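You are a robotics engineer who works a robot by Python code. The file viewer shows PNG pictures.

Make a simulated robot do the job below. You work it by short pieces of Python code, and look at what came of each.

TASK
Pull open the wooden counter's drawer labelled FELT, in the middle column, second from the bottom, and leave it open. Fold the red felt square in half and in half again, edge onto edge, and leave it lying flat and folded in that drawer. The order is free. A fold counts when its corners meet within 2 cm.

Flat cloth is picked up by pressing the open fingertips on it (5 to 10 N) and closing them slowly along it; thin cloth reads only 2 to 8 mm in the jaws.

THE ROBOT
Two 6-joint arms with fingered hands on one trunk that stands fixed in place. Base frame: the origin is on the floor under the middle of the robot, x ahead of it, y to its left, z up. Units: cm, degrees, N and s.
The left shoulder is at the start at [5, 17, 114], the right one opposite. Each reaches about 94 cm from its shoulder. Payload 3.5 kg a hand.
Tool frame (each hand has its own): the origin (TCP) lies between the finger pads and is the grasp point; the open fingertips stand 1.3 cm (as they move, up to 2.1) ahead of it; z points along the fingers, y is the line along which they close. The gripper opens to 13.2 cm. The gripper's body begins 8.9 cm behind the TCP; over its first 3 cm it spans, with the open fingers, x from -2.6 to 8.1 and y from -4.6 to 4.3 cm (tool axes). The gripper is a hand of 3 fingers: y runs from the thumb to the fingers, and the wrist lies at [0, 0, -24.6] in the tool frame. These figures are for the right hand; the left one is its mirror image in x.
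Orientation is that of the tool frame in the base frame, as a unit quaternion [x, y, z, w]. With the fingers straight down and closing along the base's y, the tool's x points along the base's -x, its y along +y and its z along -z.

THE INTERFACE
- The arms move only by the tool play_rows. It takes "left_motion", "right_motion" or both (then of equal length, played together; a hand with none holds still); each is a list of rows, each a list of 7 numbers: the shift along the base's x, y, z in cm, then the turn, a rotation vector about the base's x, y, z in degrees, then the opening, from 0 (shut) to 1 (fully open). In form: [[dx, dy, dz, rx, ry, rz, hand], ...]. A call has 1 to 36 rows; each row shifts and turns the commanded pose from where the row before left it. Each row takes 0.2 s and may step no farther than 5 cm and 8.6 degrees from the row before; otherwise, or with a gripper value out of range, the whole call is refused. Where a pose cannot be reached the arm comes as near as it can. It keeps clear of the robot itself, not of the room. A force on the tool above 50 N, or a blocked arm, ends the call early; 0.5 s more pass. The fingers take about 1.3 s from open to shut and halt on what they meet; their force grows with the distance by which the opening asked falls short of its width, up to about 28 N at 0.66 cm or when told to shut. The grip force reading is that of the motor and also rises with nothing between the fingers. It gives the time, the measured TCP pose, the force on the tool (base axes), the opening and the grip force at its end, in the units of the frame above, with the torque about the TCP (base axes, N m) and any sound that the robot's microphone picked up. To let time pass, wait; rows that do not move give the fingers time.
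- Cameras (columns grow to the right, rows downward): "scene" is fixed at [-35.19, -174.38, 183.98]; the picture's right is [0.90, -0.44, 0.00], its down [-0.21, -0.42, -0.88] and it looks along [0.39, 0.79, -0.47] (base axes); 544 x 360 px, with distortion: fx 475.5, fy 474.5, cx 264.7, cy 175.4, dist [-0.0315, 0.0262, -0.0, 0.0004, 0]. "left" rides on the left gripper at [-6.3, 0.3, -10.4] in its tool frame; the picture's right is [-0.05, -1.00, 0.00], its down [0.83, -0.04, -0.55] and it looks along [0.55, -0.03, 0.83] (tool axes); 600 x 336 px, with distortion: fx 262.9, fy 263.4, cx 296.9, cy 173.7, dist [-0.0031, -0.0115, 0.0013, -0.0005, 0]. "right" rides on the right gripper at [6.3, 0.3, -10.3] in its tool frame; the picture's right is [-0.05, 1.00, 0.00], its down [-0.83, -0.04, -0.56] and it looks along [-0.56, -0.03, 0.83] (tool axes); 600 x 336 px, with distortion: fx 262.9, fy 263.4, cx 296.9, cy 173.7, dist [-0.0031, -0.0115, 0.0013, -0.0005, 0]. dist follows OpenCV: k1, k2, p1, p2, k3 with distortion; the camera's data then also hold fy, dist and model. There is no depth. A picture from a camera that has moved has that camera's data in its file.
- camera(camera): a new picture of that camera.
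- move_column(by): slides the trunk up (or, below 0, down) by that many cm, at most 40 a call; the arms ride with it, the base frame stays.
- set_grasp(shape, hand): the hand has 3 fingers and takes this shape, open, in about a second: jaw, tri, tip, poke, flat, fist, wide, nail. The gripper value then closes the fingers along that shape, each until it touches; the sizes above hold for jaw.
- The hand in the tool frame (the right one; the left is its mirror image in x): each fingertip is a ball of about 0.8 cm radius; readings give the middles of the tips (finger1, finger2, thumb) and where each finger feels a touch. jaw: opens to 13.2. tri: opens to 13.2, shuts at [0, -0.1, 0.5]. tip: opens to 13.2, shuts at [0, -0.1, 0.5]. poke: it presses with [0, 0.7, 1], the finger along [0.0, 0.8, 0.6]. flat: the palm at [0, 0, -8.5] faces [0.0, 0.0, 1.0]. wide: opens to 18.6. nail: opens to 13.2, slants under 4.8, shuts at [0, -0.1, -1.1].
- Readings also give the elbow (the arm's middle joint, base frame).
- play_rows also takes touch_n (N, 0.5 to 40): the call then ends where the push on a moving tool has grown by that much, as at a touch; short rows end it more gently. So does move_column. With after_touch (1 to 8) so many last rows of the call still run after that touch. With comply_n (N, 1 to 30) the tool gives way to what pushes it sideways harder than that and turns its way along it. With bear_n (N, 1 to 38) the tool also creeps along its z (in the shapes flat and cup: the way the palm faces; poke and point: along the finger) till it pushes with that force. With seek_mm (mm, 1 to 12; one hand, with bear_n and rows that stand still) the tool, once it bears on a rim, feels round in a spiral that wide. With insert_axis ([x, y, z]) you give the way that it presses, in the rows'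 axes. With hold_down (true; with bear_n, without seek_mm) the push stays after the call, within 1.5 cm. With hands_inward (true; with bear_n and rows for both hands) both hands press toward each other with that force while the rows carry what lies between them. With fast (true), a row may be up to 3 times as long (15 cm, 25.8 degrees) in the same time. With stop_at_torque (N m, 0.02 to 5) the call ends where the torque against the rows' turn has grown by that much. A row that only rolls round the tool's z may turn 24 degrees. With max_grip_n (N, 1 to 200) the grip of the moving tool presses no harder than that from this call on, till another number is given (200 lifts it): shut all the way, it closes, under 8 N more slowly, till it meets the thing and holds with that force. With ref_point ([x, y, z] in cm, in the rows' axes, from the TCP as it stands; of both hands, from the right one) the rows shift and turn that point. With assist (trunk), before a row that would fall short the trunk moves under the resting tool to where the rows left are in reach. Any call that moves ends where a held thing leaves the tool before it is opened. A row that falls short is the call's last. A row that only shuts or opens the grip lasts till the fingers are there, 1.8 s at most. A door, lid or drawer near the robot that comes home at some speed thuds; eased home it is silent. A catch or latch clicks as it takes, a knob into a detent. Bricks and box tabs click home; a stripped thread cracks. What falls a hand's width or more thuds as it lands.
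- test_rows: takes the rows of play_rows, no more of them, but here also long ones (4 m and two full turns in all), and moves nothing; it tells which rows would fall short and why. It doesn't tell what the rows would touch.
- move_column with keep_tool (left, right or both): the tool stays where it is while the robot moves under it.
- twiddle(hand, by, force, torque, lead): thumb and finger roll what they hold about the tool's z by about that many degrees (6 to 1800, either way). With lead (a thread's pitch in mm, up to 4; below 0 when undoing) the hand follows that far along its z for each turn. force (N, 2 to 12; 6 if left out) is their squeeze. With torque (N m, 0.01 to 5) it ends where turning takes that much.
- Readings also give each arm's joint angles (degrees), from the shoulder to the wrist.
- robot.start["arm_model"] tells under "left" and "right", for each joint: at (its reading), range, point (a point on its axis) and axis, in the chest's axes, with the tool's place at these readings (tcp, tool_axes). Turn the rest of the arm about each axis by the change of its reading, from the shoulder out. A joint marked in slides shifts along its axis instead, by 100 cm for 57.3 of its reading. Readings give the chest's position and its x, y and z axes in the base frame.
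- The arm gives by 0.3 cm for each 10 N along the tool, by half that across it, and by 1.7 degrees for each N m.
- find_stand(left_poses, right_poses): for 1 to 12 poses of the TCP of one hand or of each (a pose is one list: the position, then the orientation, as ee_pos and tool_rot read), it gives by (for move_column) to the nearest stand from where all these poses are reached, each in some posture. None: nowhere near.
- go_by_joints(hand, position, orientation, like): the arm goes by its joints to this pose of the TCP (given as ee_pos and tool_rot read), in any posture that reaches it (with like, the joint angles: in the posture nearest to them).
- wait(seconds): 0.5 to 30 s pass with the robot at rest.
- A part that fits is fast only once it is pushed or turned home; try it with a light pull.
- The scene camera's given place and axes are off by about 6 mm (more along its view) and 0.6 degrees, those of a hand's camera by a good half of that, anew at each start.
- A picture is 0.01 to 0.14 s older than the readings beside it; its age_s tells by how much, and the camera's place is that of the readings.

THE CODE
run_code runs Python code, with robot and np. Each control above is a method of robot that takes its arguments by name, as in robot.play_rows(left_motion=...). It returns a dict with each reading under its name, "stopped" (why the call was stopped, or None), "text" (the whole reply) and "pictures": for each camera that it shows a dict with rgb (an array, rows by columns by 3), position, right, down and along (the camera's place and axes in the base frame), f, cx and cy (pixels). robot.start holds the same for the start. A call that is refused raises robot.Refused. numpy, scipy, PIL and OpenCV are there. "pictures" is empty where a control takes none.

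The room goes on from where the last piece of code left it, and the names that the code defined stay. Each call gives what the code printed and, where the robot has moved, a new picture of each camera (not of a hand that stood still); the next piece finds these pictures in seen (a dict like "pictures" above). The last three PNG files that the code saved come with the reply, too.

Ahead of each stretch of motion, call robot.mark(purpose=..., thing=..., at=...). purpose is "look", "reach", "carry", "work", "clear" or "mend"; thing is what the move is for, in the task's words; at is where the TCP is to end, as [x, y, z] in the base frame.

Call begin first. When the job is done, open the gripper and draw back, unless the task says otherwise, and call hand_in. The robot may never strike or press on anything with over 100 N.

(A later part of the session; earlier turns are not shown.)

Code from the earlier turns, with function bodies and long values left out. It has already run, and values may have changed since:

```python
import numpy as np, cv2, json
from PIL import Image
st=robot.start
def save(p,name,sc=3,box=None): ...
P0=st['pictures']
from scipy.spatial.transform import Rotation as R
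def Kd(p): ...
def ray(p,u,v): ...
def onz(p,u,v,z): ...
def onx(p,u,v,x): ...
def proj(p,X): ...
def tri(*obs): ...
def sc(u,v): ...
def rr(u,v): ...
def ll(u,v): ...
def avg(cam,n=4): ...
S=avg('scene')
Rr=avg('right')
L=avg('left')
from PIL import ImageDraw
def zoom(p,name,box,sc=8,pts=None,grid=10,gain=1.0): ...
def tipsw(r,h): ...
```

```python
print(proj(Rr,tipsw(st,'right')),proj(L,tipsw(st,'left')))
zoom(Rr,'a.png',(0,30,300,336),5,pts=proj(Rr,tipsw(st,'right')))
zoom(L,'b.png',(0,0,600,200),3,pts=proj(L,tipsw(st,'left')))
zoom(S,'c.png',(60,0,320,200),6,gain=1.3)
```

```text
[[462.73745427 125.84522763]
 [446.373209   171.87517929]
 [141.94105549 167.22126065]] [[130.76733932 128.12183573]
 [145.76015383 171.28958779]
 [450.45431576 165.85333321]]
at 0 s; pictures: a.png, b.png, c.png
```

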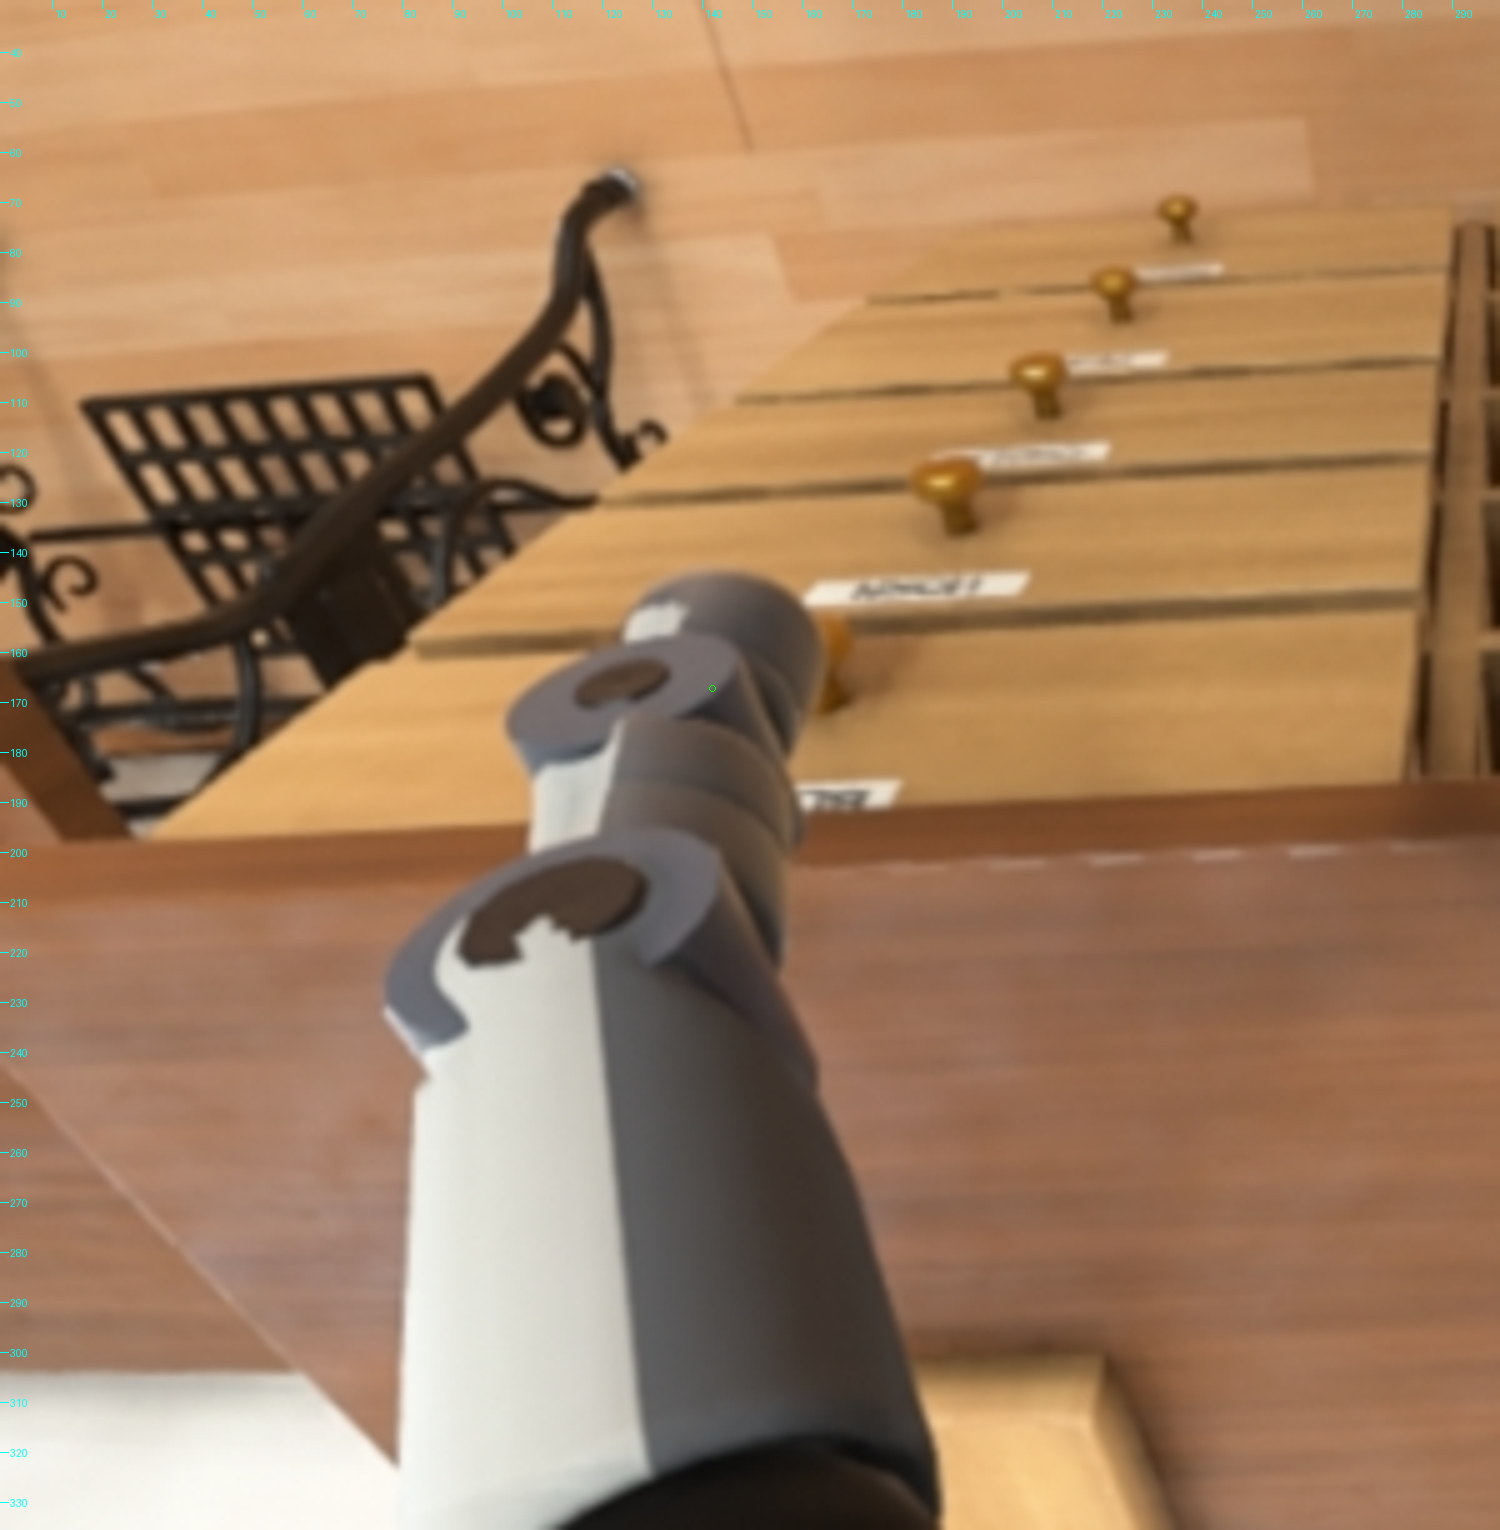

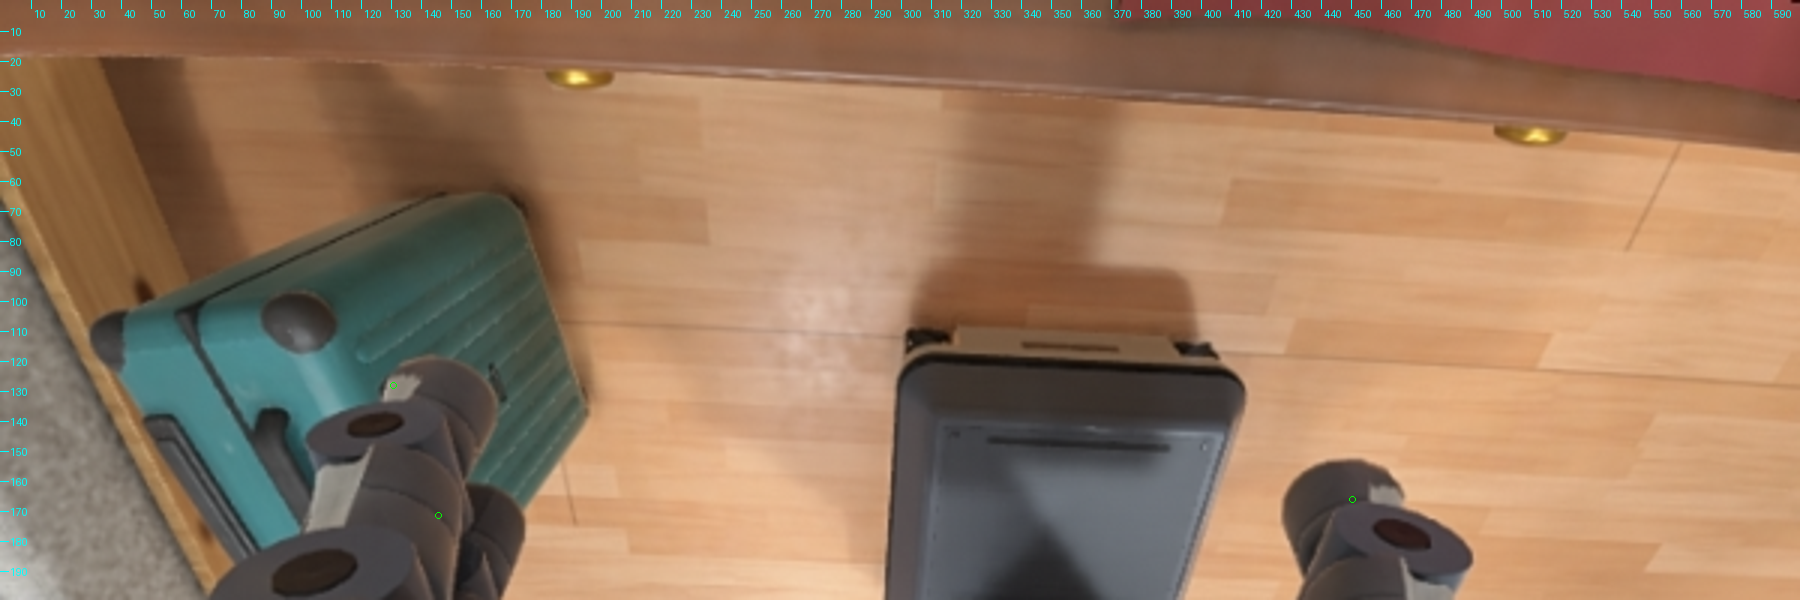

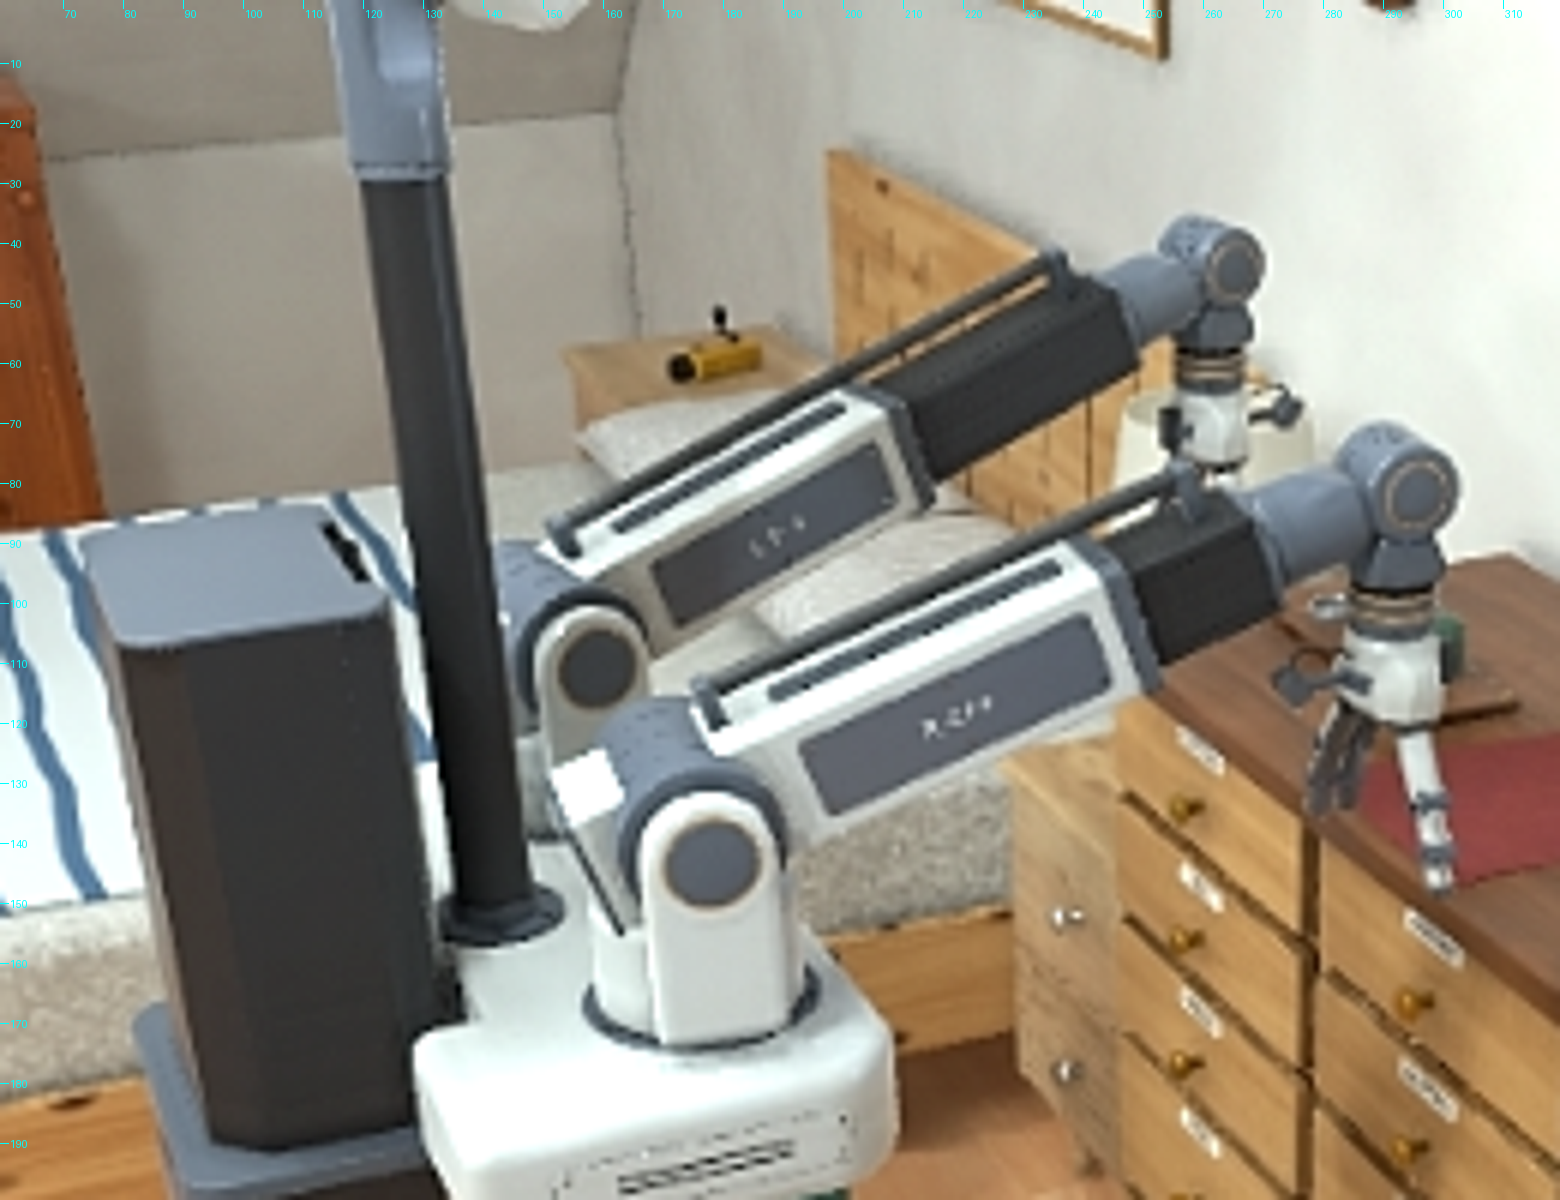

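```python
from scipy.optimize import least_squares
def corr(p,w,t):
    q=dict(p);Rm=R.from_rotvec(np.radians(w)).as_matrix()
    for k in('right','down','along'): q[k]=Rm@np.array(p[k])
    q['position']=np.array(p['position'])+t; return q
def zb(u,v): return (235+u/6-.5,115+v/6-.5)
def za(u,v): return (240+u/10-.5,60+v/10-.5)
def zr2(u,v): return (300+u/5-.5,30+v/5-.5)
def zr1(u,v): return (u/5-.5,30+v/5-.5)
def z3(u,v): return (u/3-.5,v/3-.5)
# knob heads (col: +1 left,0 mid,-1 right ; row 0 top)
KS={(1,0):zb(131,118),(1,1):zb(131,250),(1,2):zb(131,375),(1,3):zb(132,516),(1,4):zb(132,676),
(0,0):zb(360,313),(0,1):zb(355,461),(0,2):zb(349,596),(0,3):zb(343,749),(0,4):zb(335,918),
(-1,0):zb(666,578),(-1,1):zb(650,739),(-1,2):zb(635,888),(-1,3):zb(617,1054),(-1,4):zb(598,1239)}
KR={(0,1):zr2(494,425),(0,2):zr2(406,323),(0,3):zr2(335,241),(0,4):zr2(275,173),(1,2):zr2(1288,280),(1,3):zr2(1069,203),(1,4):zr2(884,140),
(-1,1):zr1(946,481),(-1,2):zr1(1037,372),(-1,3):zr1(1113,283),(-1,4):zr1(1177,209)}
KL={(1,0):z3(580,73),(0,0):z3(1530,130)}
edgeR=[zr1(900,868),zr1(1130,858),zr1(1420,846),zr2(110,838),zr2(520,820)]
edgeL=[z3(300,60),z3(700,76),z3(1000,93),z3(1400,119),z3(1700,144)]
edgeS=[zb(905,615),zb(520,312)]
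tipS=[za(398,742),za(443,733),za(601,873)]
def unpack(x):
    return corr(S,x[0:3],x[3:6]),corr(Rr,x[6:9],x[9:12]),corr(L,x[12:15],x[15:18])
def res(x):
    s,r,l=unpack(x); xk,y0,dy,yaw=x[18:22]; zs=x[22:27]; xe,zt=x[27:29]
    e=[]
    def kn(c,j): return [xk-np.radians(yaw)*c*dy,y0+c*dy,zs[j]]
    for cam,D,sg in((s,KS,.4),(r,KR,.5),(l,KL,1.5)):
        for (c,j),uv in D.items(): e+=list((proj(cam,kn(c,j))[0]-uv)/sg)
    for cam,E,sg in((r,edgeR,.1),(l,edgeL,.1),(s,edgeS,.8)):
        for uv in E:
            X=onz(cam,*uv,zt); e.append((X[0]-(xe-np.radians(yaw)*(X[1]-y0)))/sg)
    e+=list(((proj(s,tipsw(st,'right'))-np.array(tipS))/1.0).ravel())
    e+=list(x[0:3]/.45)+list(x[3:6]/.6)+list(x[6:9]/.25)+list(x[9:12]/.25)+list(x[12:15]/.25)+list(x[15:18]/.25)
    return np.array(e)
x0=np.r_[np.zeros(18),63,-3.5,40,0,82,69,56,41,22,65.7,90]
so=least_squares(res,x0); xx=so.x
print(xx.round(2)); print(np.sqrt(np.diag(np.linalg.inv(so.jac.T@so.jac))).round(2)); print(so.cost,len(so.fun))
Sc,Rc,Lc=unpack(xx); zt=xx[28]
print('felt S',[onz(Sc,*za(*q),zt).round(1) for q in [(1045,797),(798,622),(625,877),(930,700)]])
print('felt R',[onz(Rc,*zr2(*q),zt).round(1) for q in [(1197,1356),(1040,1368),(1060,850),(1300,856),(1499,848),(1499,990),(1350,1170)]])
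print('felt L',[onz(Lc,*z3(*q),zt).round(1) for q in [(1119,20),(1300,20),(1500,52),(1799,98)]])
print('press',[onz(Rc,*zr2(*q),zt+1.5).round(1) for q in [(95,1285),(470,1272)]],[onz(Sc,*za(*q),zt+1.5).round(1) for q in [(947,828),(1088,922),(1436,845)]])
print('board',[onz(Rc,*zr2(*q),zt).round(1) for q in [(1355,1335),(1490,1165)]],[onz(Sc,*za(*q),zt).round(1) for q in [(735,578),(605,610)]])
xf=xx[18]+2.6
print('drawer edges', [onx(Sc,*zb(*q),xf).round(1) for q in [(258,535),(497,768),(256,703),(482,940),(340,632),(390,700)]])
print('base', [onz(Lc,*z3(*q),z).round(1) for z in (15,22) for q in [(960,328),(1170,335),(940,425),(1220,430)]])
```

```text
[-8.600e-01  1.100e-01  2.300e-01  2.600e-01  3.000e-02  1.700e-01
 -6.000e-02 -4.000e-02 -1.000e-02 -6.000e-02  1.600e-01  2.000e-01
 -1.100e-01 -1.200e-01  3.000e-02  1.900e-01 -9.000e-02  9.000e-02
  6.515e+01 -2.340e+00  4.210e+01  2.200e-01  7.947e+01  6.603e+01
  5.286e+01  3.719e+01  1.830e+01  6.600e+01  8.962e+01]
[0.1  0.13 0.14 0.48 0.52 0.47 0.09 0.11 0.15 0.19 0.2  0.2  0.23 0.23
 0.16 0.2  0.22 0.21 0.19 0.21 0.14 0.14 0.23 0.25 0.28 0.33 0.39 0.18
 0.24]
7.577609177474505 92
felt S [array([90.8, -4.3, 89.6]), array([91.7, 19.5, 89.6]), array([68.1, -3.4, 89.6]), array([92.3,  8. , 89.6])]
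felt R [array([92. , 19.7, 89.6]), array([92.3, 14. , 89.6]), array([67.8,  5. , 89.6]), array([68.4, 11.5, 89.6]), array([68.4, 17. , 89.6]), array([73.8, 20.2, 89.6]), array([81.7, 19.9, 89.6])]
felt L [array([68.1, 19.6, 89.6]), array([68.4, 14. , 89.6]), array([68. ,  7.4, 89.6]), array([67.7, -3.5, 89.6])]
press [array([ 82.8, -20. ,  91.1]), array([82.7, -8.3, 91.1])] [array([82.7, -8. , 91.1]), array([ 82.9, -19.1,  91.1]), array([102.2, -19.3,  91.1])]
board [array([91.3, 25.2, 89.6]), array([81.9, 24.7, 89.6])] [array([91.9, 26.2, 89.6]), array([83.4, 25.2, 89.6])]
drawer edges [array([67.7, 18.8, 46.2]), array([ 67.7, -22.2,  47.8]), array([67.7, 18.5, 27.8]), array([ 67.7, -21.9,  30. ]), array([67.7,  3.3, 45.1]), array([67.7, -5.5, 43.6])]
base [array([31.8, 15.3, 15. ]), array([ 32.4, -13.3,  15. ]), array([17.2, 16.7, 15. ]), array([ 18.6, -24.2,  15. ]), array([34.3, 16. , 22. ]), array([ 34.8, -10.6,  22. ]), array([20.7, 17.4, 22. ]), array([ 21.9, -20.7,  22. ])]
at 0 s; pictures: none, as the robot has not moved
```

```python
def ori(tilt=0,spin=0,roll=0,yaw=0):
    """fingers down, closing along y; spin about tool z; tilt: fingers lean toward +x; roll about base x; yaw about base z"""
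    R0=R.from_quat([0,1,0,0])
    return R.from_euler('z',yaw,degrees=True)*R.from_euler('x',roll,degrees=True)*R.from_euler('y',-tilt,degrees=True)*R0*R.from_euler('z',spin,degrees=True)
print(ori(40).as_matrix().round(2))
def pose(p,o): return [float(a) for a in p]+[float(a) for a in o.as_quat()]
def fs(l=None,r=None):
    kw={}
    if l: kw['left_poses']=l
    if r: kw['right_poses']=r
    try:
        a=robot.find_stand(**kw); return a.get('by',a['text'])
    except robot.Refused as e: return 'REF '+str(e)
a=robot.find_stand(right_poses=[pose([65.2,-2.3,37.2],ori(45))]); print(a)
for hand in 'rl':
  for tilt in (25,35,45,55):
    out=[]
    for xf in (50,46,42,39,36,33):
        ps=[pose([x,-2.3,37.2],ori(tilt,0 if hand=='r' else 180)) for x in (65.2,xf)]
        out.append(fs(**{hand:ps}))
    print(hand,tilt,out)
```

```text
[[-0.77  0.    0.64]
 [ 0.    1.    0.  ]
 [-0.64  0.   -0.77]]
{'stopped': None, 'text': 'by: -30.0', 'by': -30.0, 'pictures': {}}
r 25 [-30.0, -20.0, -20.0, -20.0, None, None]
r 35 [-30.0, -20.0, None, None, None, None]
r 45 [-30.0, None, None, None, None, None]
r 55 [-30.0, None, None, None, None, None]
l 25 [-30.0, -30.0, -20.0, -20.0, -20.0, None]
l 35 [-30.0, -30.0, -20.0, None, None, None]
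l 45 [-30.0, -30.0, None, None, None, None]
l 55 [-30.0, -30.0, None, None, None, None]
at 0 s; pictures: scene
```

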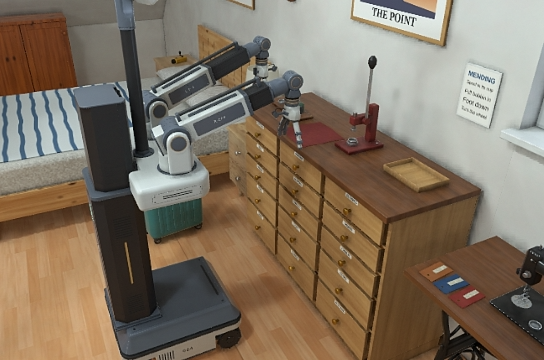

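```python
SH={'l':np.array([5,17.05]),'r':np.array([5,-16.95])}
def ik(h,p,o,zs):
    M=o.as_matrix(); w=np.array(p)-24.63*M[:,2]; d=w-np.r_[SH[h],zs]; L_=np.linalg.norm(d)
    el=np.degrees(np.arcsin(d[2]/L_)); yaw=np.degrees(np.arctan2(d[1],d[0]))
    return dict(L=round(L_,1),el=round(el,1),yaw=round(yaw,1),bend=round(np.degrees(np.arccos(d@M[:,2]/L_)),1))
for hand in 'rl':
  for tilt in (25,32,40):
   for roll in (15,30,45):
    ro=-roll if hand=='r' else roll
    out=[]
    for xf in (42,39,36,33):
        ps=[pose([x,-2.3,37.2],ori(tilt,0 if hand=='r' else 180,ro)) for x in (65.2,xf)]
        out.append(fs(**{hand:ps}))
    print(hand,tilt,roll,out)
for t in (30,35,40,45,50):
    print(t,ik('l',[90,17,91],ori(t),110),ik('r',[89,-2,91],ori(t,180),110))
```

```text
r 25 15 [-20.0, -20.0, -20.0, None]
r 25 30 [-30.0, -30.0, -30.0, None]
r 25 45 [-40.0, -40.0, -40.0, -30.0]
r 32 15 [-20.0, -20.0, None, None]
r 32 30 [-30.0, -30.0, -20.0, None]
r 32 45 [-40.0, -40.0, -30.0, -30.0]
r 40 15 [None, None, None, None]
r 40 30 [-30.0, -30.0, None, None]
r 40 45 [-40.0, -30.0, -30.0, -30.0]
l 25 15 [-30.0, -30.0, -20.0, -20.0]
l 25 30 [-40.0, -40.0, -30.0, -30.0]
l 25 45 [-40.0, -40.0, -40.0, -40.0]
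l 32 15 [-30.0, -20.0, -20.0, -20.0]
l 32 30 [-40.0, -30.0, -30.0, None]
l 32 45 [-40.0, -40.0, -40.0, None]
l 40 15 [-30.0, -20.0, None, None]
l 40 30 [-30.0, -30.0, None, None]
l 40 45 [-40.0, -40.0, -30.0, -30.0]
30 {'L': np.float64(72.7), 'el': np.float64(1.8), 'yaw': np.float64(-0.0), 'bend': np.float64(61.8)} {'L': np.float64(73.3), 'el': np.float64(1.8), 'yaw': np.float64(11.8), 'bend': np.float64(62.5)}
35 {'L': np.float64(70.9), 'el': np.float64(1.0), 'yaw': np.float64(-0.0), 'bend': np.float64(56.0)} {'L': np.float64(71.5), 'el': np.float64(0.9), 'yaw': np.float64(12.1), 'bend': np.float64(56.8)}
40 {'L': np.float64(69.2), 'el': np.float64(-0.1), 'yaw': np.float64(-0.0), 'bend': np.float64(49.9)} {'L': np.float64(69.8), 'el': np.float64(-0.1), 'yaw': np.float64(12.4), 'bend': np.float64(51.0)}
45 {'L': np.float64(67.6), 'el': np.float64(-1.3), 'yaw': np.float64(-0.0), 'bend': np.float64(43.7)} {'L': np.float64(68.3), 'el': np.float64(-1.3), 'yaw': np.float64(12.7), 'bend': np.float64(45.1)}
50 {'L': np.float64(66.2), 'el': np.float64(-2.7), 'yaw': np.float64(-0.0), 'bend': np.float64(37.3)} {'L': np.float64(66.9), 'el': np.float64(-2.7), 'yaw': np.float64(12.9), 'bend': np.float64(39.1)}
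at 0 s; pictures: scene
```

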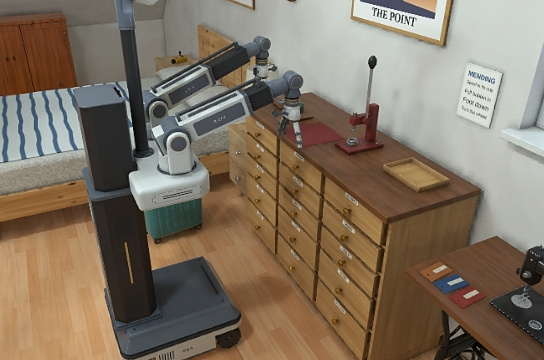

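```python
from scipy.interpolate import CubicSpline, PchipInterpolator
from scipy.spatial.transform import Slerp, RotationSpline
HN={'l':'left','r':'right'}
last=dict(st); OPEN={'l':1.0,'r':1.0}; TIPLOG=[]
def cur(h): return np.array(last[HN[h]+'_ee_pos'],float),R.from_quat(last[HN[h]+'_tool_rot'])
def upd(r,show=True,hs='lr'):
    global last
    for k,v in r.items():
        if k!='pictures': last[k]=v
    for h in 'lr':
        n=HN[h]
        if n+'_fingertips' in r: TIPLOG.append((h,r[n+'_shape'],r[n+'_opening'],r[n+'_fingertips']))
    if show:
        print('t',r.get('clock'),'stopped:',r['stopped'])
        for h in hs:
            n=HN[h]
            if n+'_ee_pos' in r: print(' ',h,r[n+'_ee_pos'],r[n+'_tool_rot'],'F',r[n+'_contact_force'],'T',r[n+'_ft_torque'],'open',r[n+'_opening'],'grip',r[n+'_grasp_force'],'\n     tips',r[n+'_fingertips'],'J',r[n+'_joint angles'])
        for ln in r['text'].split('\n'):
            if not ln.startswith(('left_','right_','clock','chest axes','trunk travel')) or 'touch' in ln: print('   |',ln)
    return r
def sample(h,wps,n=None,vmax=4.0,wmax=7.0,start=None,ease=True):
    """wps: list of (pos,ori,opening); smooth path from the present pose"""
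    p0,o0=cur(h) if start is None else start[:2]
    P=np.array([p0]+[np.array(w[0],float) for w in wps]); O=R.concatenate([o0]+[w[1] for w in wps]); G=np.array([OPEN[h] if start is None else start[2]]+[w[2] for w in wps])
    d=[max(np.linalg.norm(P[i+1]-P[i])/vmax,np.degrees((O[i+1]*O[i].inv()).magnitude())/wmax,1e-2) for i in range(len(wps))]
    s=np.r_[0,np.cumsum(d)]
    fp=PchipInterpolator(s,P); sl=Slerp(s,O); 
    if n is None: n=int(np.ceil(s[-1]*(1.25 if ease else 1)))+(1 if ease else 0)
    t=np.linspace(0,1,n+1)
    if ease:
        tt=np.linspace(0,1,401); v=np.minimum(1,np.minimum(tt,1-tt)/0.2+0.15); c=np.r_[0,np.cumsum((v[1:]+v[:-1])/2)]; t=np.interp(t,tt,c/c[-1])
    u=np.clip(t*s[-1],0,s[-1])
    return fp(u),sl(u),np.interp(u,s,G)
def torows(P,O,G):
    return [[*map(float,P[i+1]-P[i]),*map(float,np.degrees((O[i+1]*O[i].inv()).as_rotvec())),float(np.clip(G[i+1],0,1))] for i in range(len(P)-1)]
def plan(l=None,r=None,n=None,**kw):
    W={k:v for k,v in(('l',l),('r',r)) if v}
    if n is None: n=max(len(sample(h,w,**kw)[0])-1 for h,w in W.items())
    return {HN[h]+'_motion':torows(*sample(h,w,n=n,**kw)) for h,w in W.items()}
def test(m):
    for k,v in m.items():
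        a=np.array(v); print(k,len(v),'max step',np.linalg.norm(a[:,:3],axis=1).max().round(2),np.linalg.norm(a[:,3:6],axis=1).max().round(2))
    print(robot.test_rows(**m)['text'])
def play(m,show=True,**kw):
    r=robot.play_rows(**m,**kw)
    for h in 'lr':
        if HN[h]+'_motion' in m: OPEN[h]=m[HN[h]+'_motion'][-1][6]
    return upd(r,show,''.join(h for h in 'lr' if HN[h]+'_motion' in m))
KN=np.array([65.15,-2.34,37.2]); oK=ori(40,0,-45); zK=oK.as_matrix()[:,2]
pre=KN-12*zK; print(pre)
m=plan(l=[([80,14,107],ori(47),0.45)],r=[(pre+[0,0,30],oK,0.5)])
test(m)
print(ik('l',[80,14,107],ori(47),84),ik('l',[80,14,107],ori(47),114))
```

```text
[57.43654868  4.16010265 43.70010265]
left_motion 14 max step 1.86 3.93
right_motion 14 max step 3.44 4.98
every row is in reach
left fingertips at the last pose, as now bent (base frame): [[81.0, 21.4, 107.7], [79.4, 21.4, 106.0], [80.1, 6.5, 106.9]]
right fingertips at the last pose, as now bent (base frame): [[56.7, 8.5, 67.7], [58.6, 9.6, 68.8], [57.6, -1.4, 78.9]]
{'L': np.float64(69.6), 'el': np.float64(34.9), 'yaw': np.float64(-3.1), 'bend': np.float64(77.9)} {'L': np.float64(57.9), 'el': np.float64(9.7), 'yaw': np.float64(-3.1), 'bend': np.float64(52.8)}
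at 0 s; pictures: scene
```

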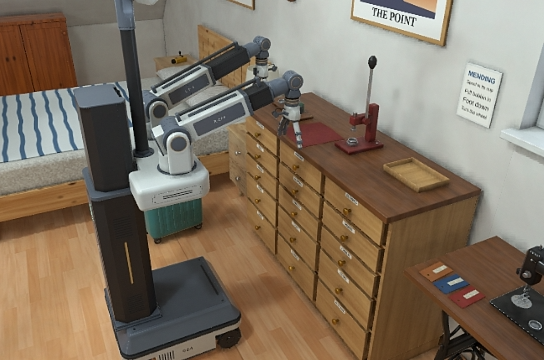

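```python
robot.mark(purpose="reach",thing="red felt square",at=[78,14,105])
upd(robot.set_grasp(shape='tip',hand='left'),hs='l')
m=plan(l=[([78,14,105],ori(47),0.45)],r=[(pre+[0,0,30],oK,0.5)])
robot.mark(purpose="reach",thing="knob of the FELT drawer",at=[float(a) for a in pre])
r=play(m)
```

```text
t 0.9 stopped: None
  l [61.6, 26.48, 107.66] [0.0, 1.0, 0.0, -0.001] F [0.0, 0.2, 0.1] T [0.0, -0.01, -0.03] open 13.19 grip 0.1 
     tips [[-1.18, 7.43, 0.5], [1.14, 7.38, 0.53], [-0.01, -7.56, 0.44]] J [9.5, 107.9, 0.0, 10.4, 0.0, -107.9, 80.5]
   | chest position: [0.1, 0.06, 113.88]
t 4.9 stopped: None
  l [77.97, 13.95, 105.23] [-0.002, 0.917, 0.001, 0.399] F [-0.3, 0.6, -0.1] T [0.03, -0.01, -0.02] open 5.91 grip 0.0 
     tips [[-1.2, 3.82, 0.53], [1.13, 3.76, 0.45], [-0.03, -3.91, 0.36]] J [-3.2, 98.4, 0.0, 7.7, -3.2, -51.5, 94.3]
  r [57.49, 4.33, 73.78] [-0.133, 0.868, -0.359, 0.317] F [-0.2, 0.5, -0.2] T [0.0, 0.0, 0.02] open 6.52 grip 0.0 
     tips [[1.24, 4.03, 0.5], [-1.25, 3.96, 0.52], [0.0, -4.22, 0.44]] J [-43.4, 61.9, 0.0, 8.5, -62.7, -70.1, -36.0]
   | left joints allow a turn about the tool's z of: [260.0, -70.0]
   | right joints allow a turn about the tool's z of: [200.0, -130.0]
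   | chest position: [0.08, 0.09, 113.88]
at 5 s; pictures: scene, right, left
```

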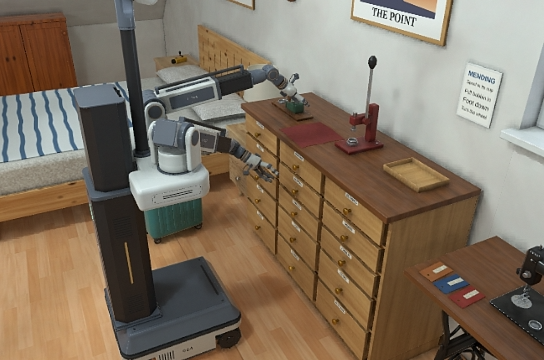

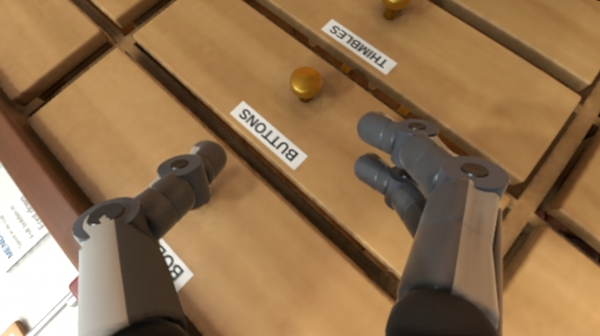

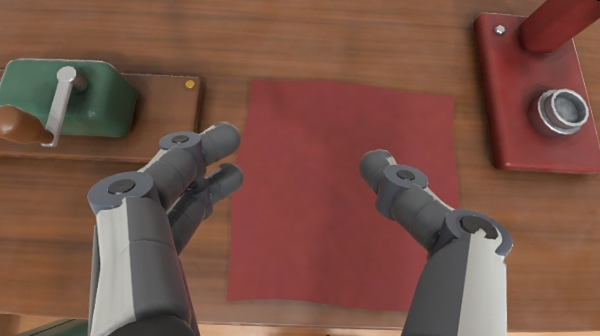

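```python
L1=avg('left');R1=avg('right');S1=avg('scene')
print(tri((R1,306,81.5),(Rc,*KR[(0,1)]),(Sc,*KS[(0,1)])))
robot.mark(purpose="reach",thing="knob of the FELT drawer",at=[float(a) for a in pre])
r=upd(robot.move_column(by=-30,keep_tool='left'))
zoom(L1,'a.png',(200,50,500,336),5)
```

```text
(array([65.23, -2.37, 66.08]), [0.13, 0.08, 0.06])
t 9.8 stopped: None
  l [77.76, 13.86, 105.15] [-0.002, 0.917, 0.001, 0.399] F [0.2, 0.9, 0.5] T [-0.02, 0.0, 0.0] open 5.91 grip 0.1 
     tips [[-1.2, 3.82, 0.53], [1.13, 3.76, 0.45], [-0.03, -3.91, 0.36]] J [-3.3, 124.8, 0.0, 14.2, -2.6, -77.8, 92.9]
  r [57.41, 4.19, 43.87] [-0.133, 0.868, -0.359, 0.317] F [0.0, -0.6, 0.2] T [-0.01, -0.02, 0.01] open 6.52 grip 0.1 
     tips [[1.24, 4.03, 0.5], [-1.25, 3.96, 0.52], [0.0, -4.22, 0.44]] J [-43.4, 61.8, 0.0, 8.6, -62.8, -70.0, -36.0]
   | chest position: [0.03, 0.01, 84.04]
at 10 s; pictures: scene, right, a.png
```

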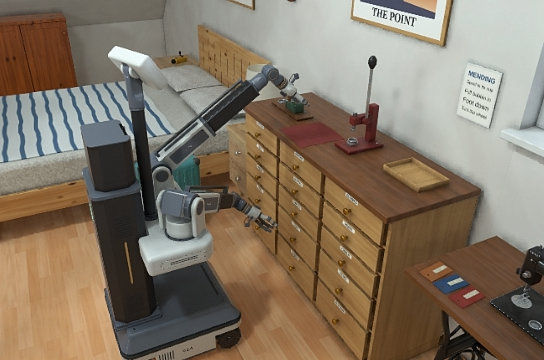

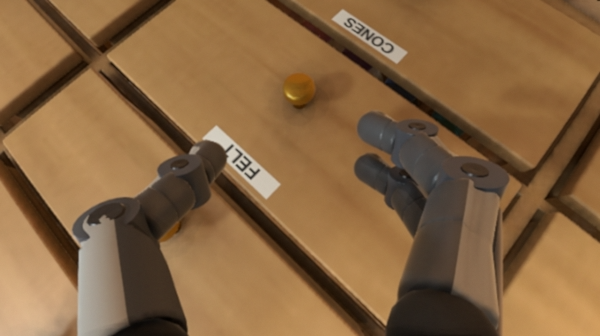

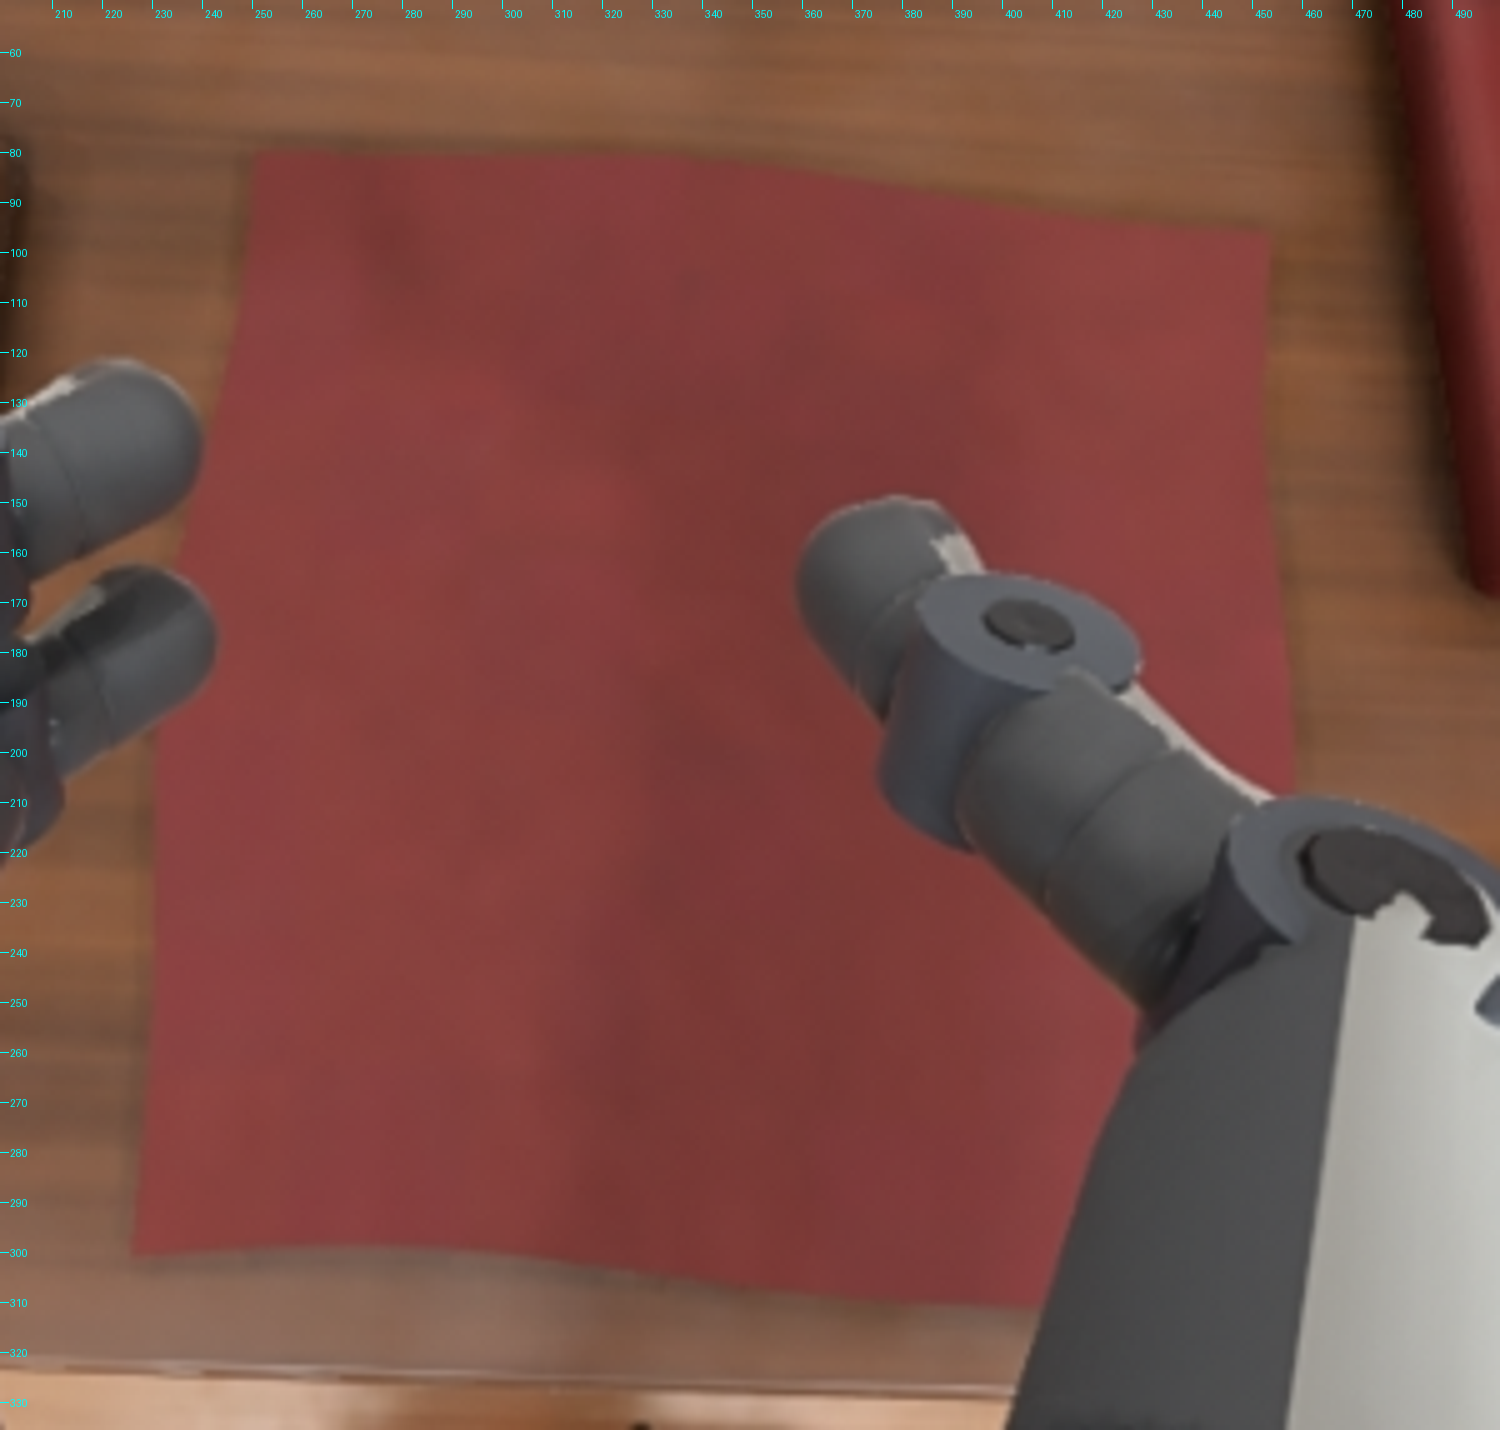

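```python
R2=avg('right')
zoom(R2,'a.png',(270,60,330,120),14)
print(tri((R2,299.5,88.5),(Rc,*KR[(0,3)]),(Sc,*KS[(0,3)])), onx(R2,299.5,88.5,65.2))
def zl(u,v): return (200+u/5-.5,50+v/5-.5)
print([onz(L1,*zl(*q),89.8).round(1) for q in [(253,152),(1272,232),(132,1256),(650,152),(1298,790),(1040,1308),(200,1368),(1000,1392)]])
print('board',[onz(L1,*q,91).round(1) for q in [(201,77),(195,160)]],'press',[onz(L1,*q,91).round(1) for q in [(476,14),(494,168)]])
```

```text
(array([65.24, -2.26, 37.14]), [0.09, 0.07, 0.04]) [65.2        -2.15610626 37.2366322 ]
[array([91.7, 19.3, 89.8]), array([91.2, -4.6, 89.8]), array([68.4, 19.7, 89.8]), array([92.3, 10.1, 89.8]), array([78.1, -3.8, 89.8]), array([68. ,  2.4, 89.8]), array([66.5, 18.3, 89.8]), array([66.5,  3.2, 89.8])]
board [array([91. , 24.4, 91. ]), array([81.6, 23.8, 91. ])] press [array([102. ,  -7.9,  91. ]), array([82.3, -7.2, 91. ])]
at 10 s; pictures: a.png
```

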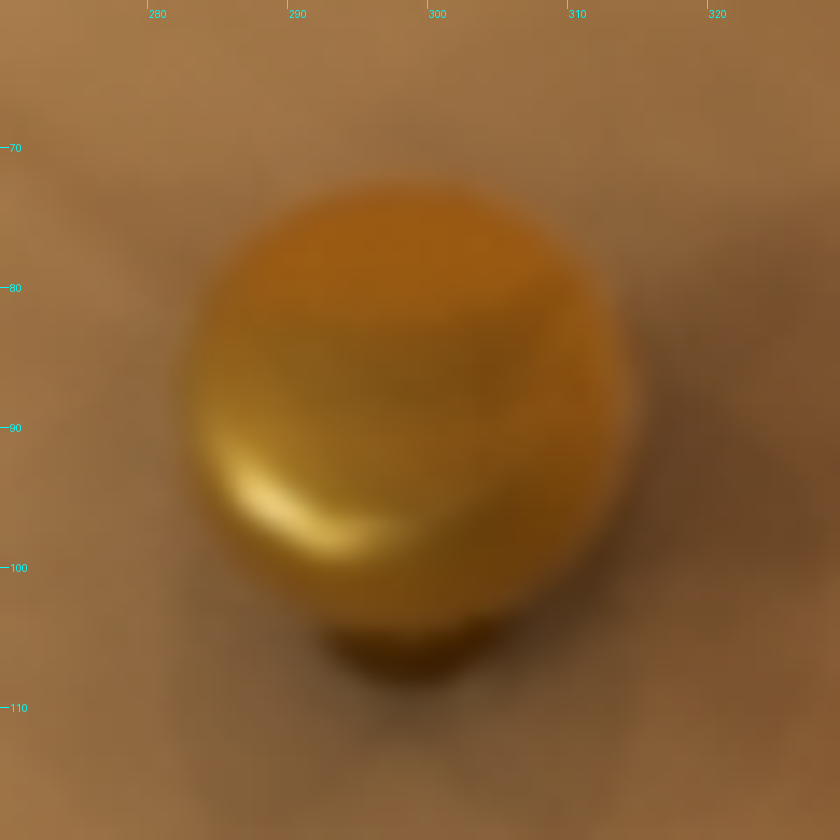

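```python
G=np.array([65.15,-2.15,37.3])
robot.mark(purpose="reach",thing="knob of the FELT drawer",at=[float(a) for a in G])
m=plan(r=[(G,oK,0.42)],vmax=2.0)
m['right_motion']+=[[0,0,0,0,0,0,g] for g in (0.36,0.3,0.24,0.18,0.1,0.0)]
r=play(m)
```

```text
t 14.0 stopped: None
  r [65.18, -2.36, 37.2] [-0.127, 0.868, -0.362, 0.315] F [1.3, -3.5, 0.7] T [0.04, -0.05, -0.03] open 2.33 grip 27.9 
     tips [[1.15, 1.63, 0.43], [-1.15, 1.67, 0.4], [0.05, -1.79, 0.25]] J [-32.4, 57.5, 0.0, 11.7, -68.1, -60.1, -35.7]
   | right_touch: [[0.82, 1.2, 0.14], [-0.78, 1.33, 0.19], [-0.09, -1.09, 0.17]]
   | right joints allow a turn about the tool's z of: [200.0, -130.0]
   | chest position: [0.03, -0.01, 84.04]
at 14 s; pictures: scene, right
```

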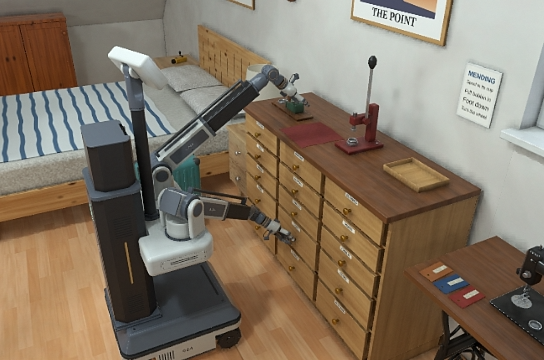

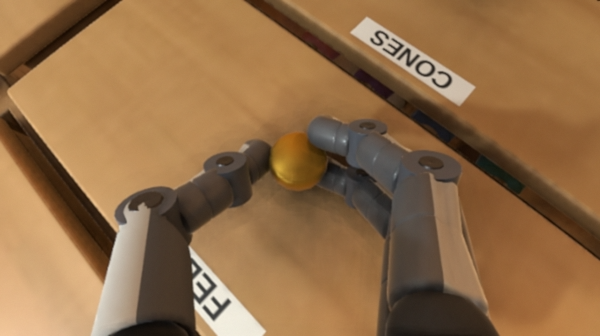

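```python
p,o=cur('r')
robot.mark(purpose="work",thing="FELT drawer",at=[float(p[0]-20),float(p[1]),float(p[2])])
steps=[0.3,0.6,0.9,1.2]+[1.5]*10+[1.2,0.8]
m={'right_motion':[[-s,0,0,0,0,0,0] for s in steps]}
print(robot.test_rows(right_motion=[[-3,0,0,0,0,0,0]]*11)['text'])
r=play(m,comply_n=12)
```

```text
every row is in reach
right fingertips at the last pose, as now bent (base frame): [[31.5, -1.7, 35.3], [33.3, -0.7, 36.3], [32.3, -3.4, 38.2]]
t 17.7 stopped: None
  r [45.26, -2.22, 37.09] [-0.127, 0.868, -0.362, 0.315] F [0.8, -3.7, 1.1] T [0.04, -0.07, -0.08] open 2.28 grip 27.7 
     tips [[1.15, 1.63, 0.43], [-1.15, 1.67, 0.4], [0.05, -1.79, 0.25]] J [-49.1, 48.0, 0.0, 4.7, -64.8, -68.6, -20.2]
   | right_touch: [[0.8, 1.23, 0.26], [-0.8, 1.27, 0.32], [-0.14, -1.09, 0.25]]
   | right joints allow a turn about the tool's z of: [190.0, -150.0]
   | chest position: [0.01, -0.01, 84.04]
at 18 s; pictures: scene, right
```

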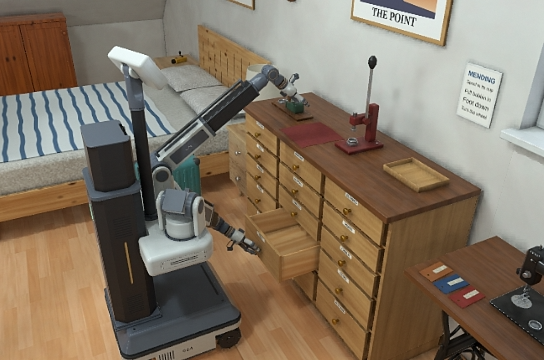

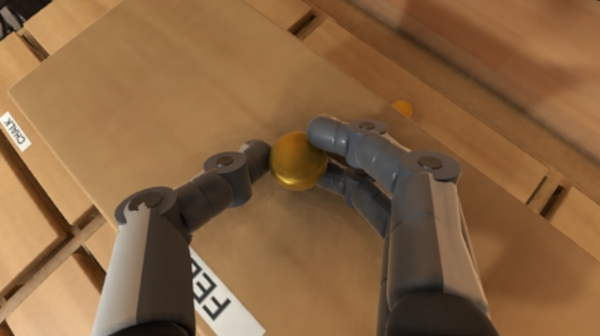

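```python
robot.mark(purpose="work",thing="FELT drawer",at=[35.3,-2.2,37.1])
m={'right_motion':[[-s,0,0,0,0,0,0] for s in [0.5]*20]}
r=play(m,touch_n=12)
S2=avg('scene'); zoom(S2,'a.png',(200,180,340,310),10,gain=1.3)
```

```text
t 22.2 stopped: stopped in row 20 (right hand): the force on the tool changed by as much as was asked; the commanded pose now lies on the row's line, as far along as the tool got
  r [36.34, -2.28, 37.06] [-0.126, 0.868, -0.362, 0.315] F [1.5, -2.1, 2.9] T [-0.01, -0.05, -0.17] open 2.05 grip 28.3 
     tips [[1.2, 0.99, 0.11], [-1.15, 1.81, 0.64], [-0.02, -1.45, 0.24]] J [-61.1, 43.9, 0.0, 2.6, -58.8, -74.4, -12.0]
   | right_touch: [[0.6, 0.79, 0.55], [-0.95, 1.47, 0.39], [-0.11, -0.97, 0.3]]
   | right joints allow a turn about the tool's z of: [180.0, -160.0]
   | chest position: [-0.01, -0.0, 84.04]
   | stopped in row 20 (right hand): the force on the tool changed by as much as was asked; the commanded pose now lies on the row's line, as far along as the tool got
at 22 s; pictures: scene, right, a.png
```

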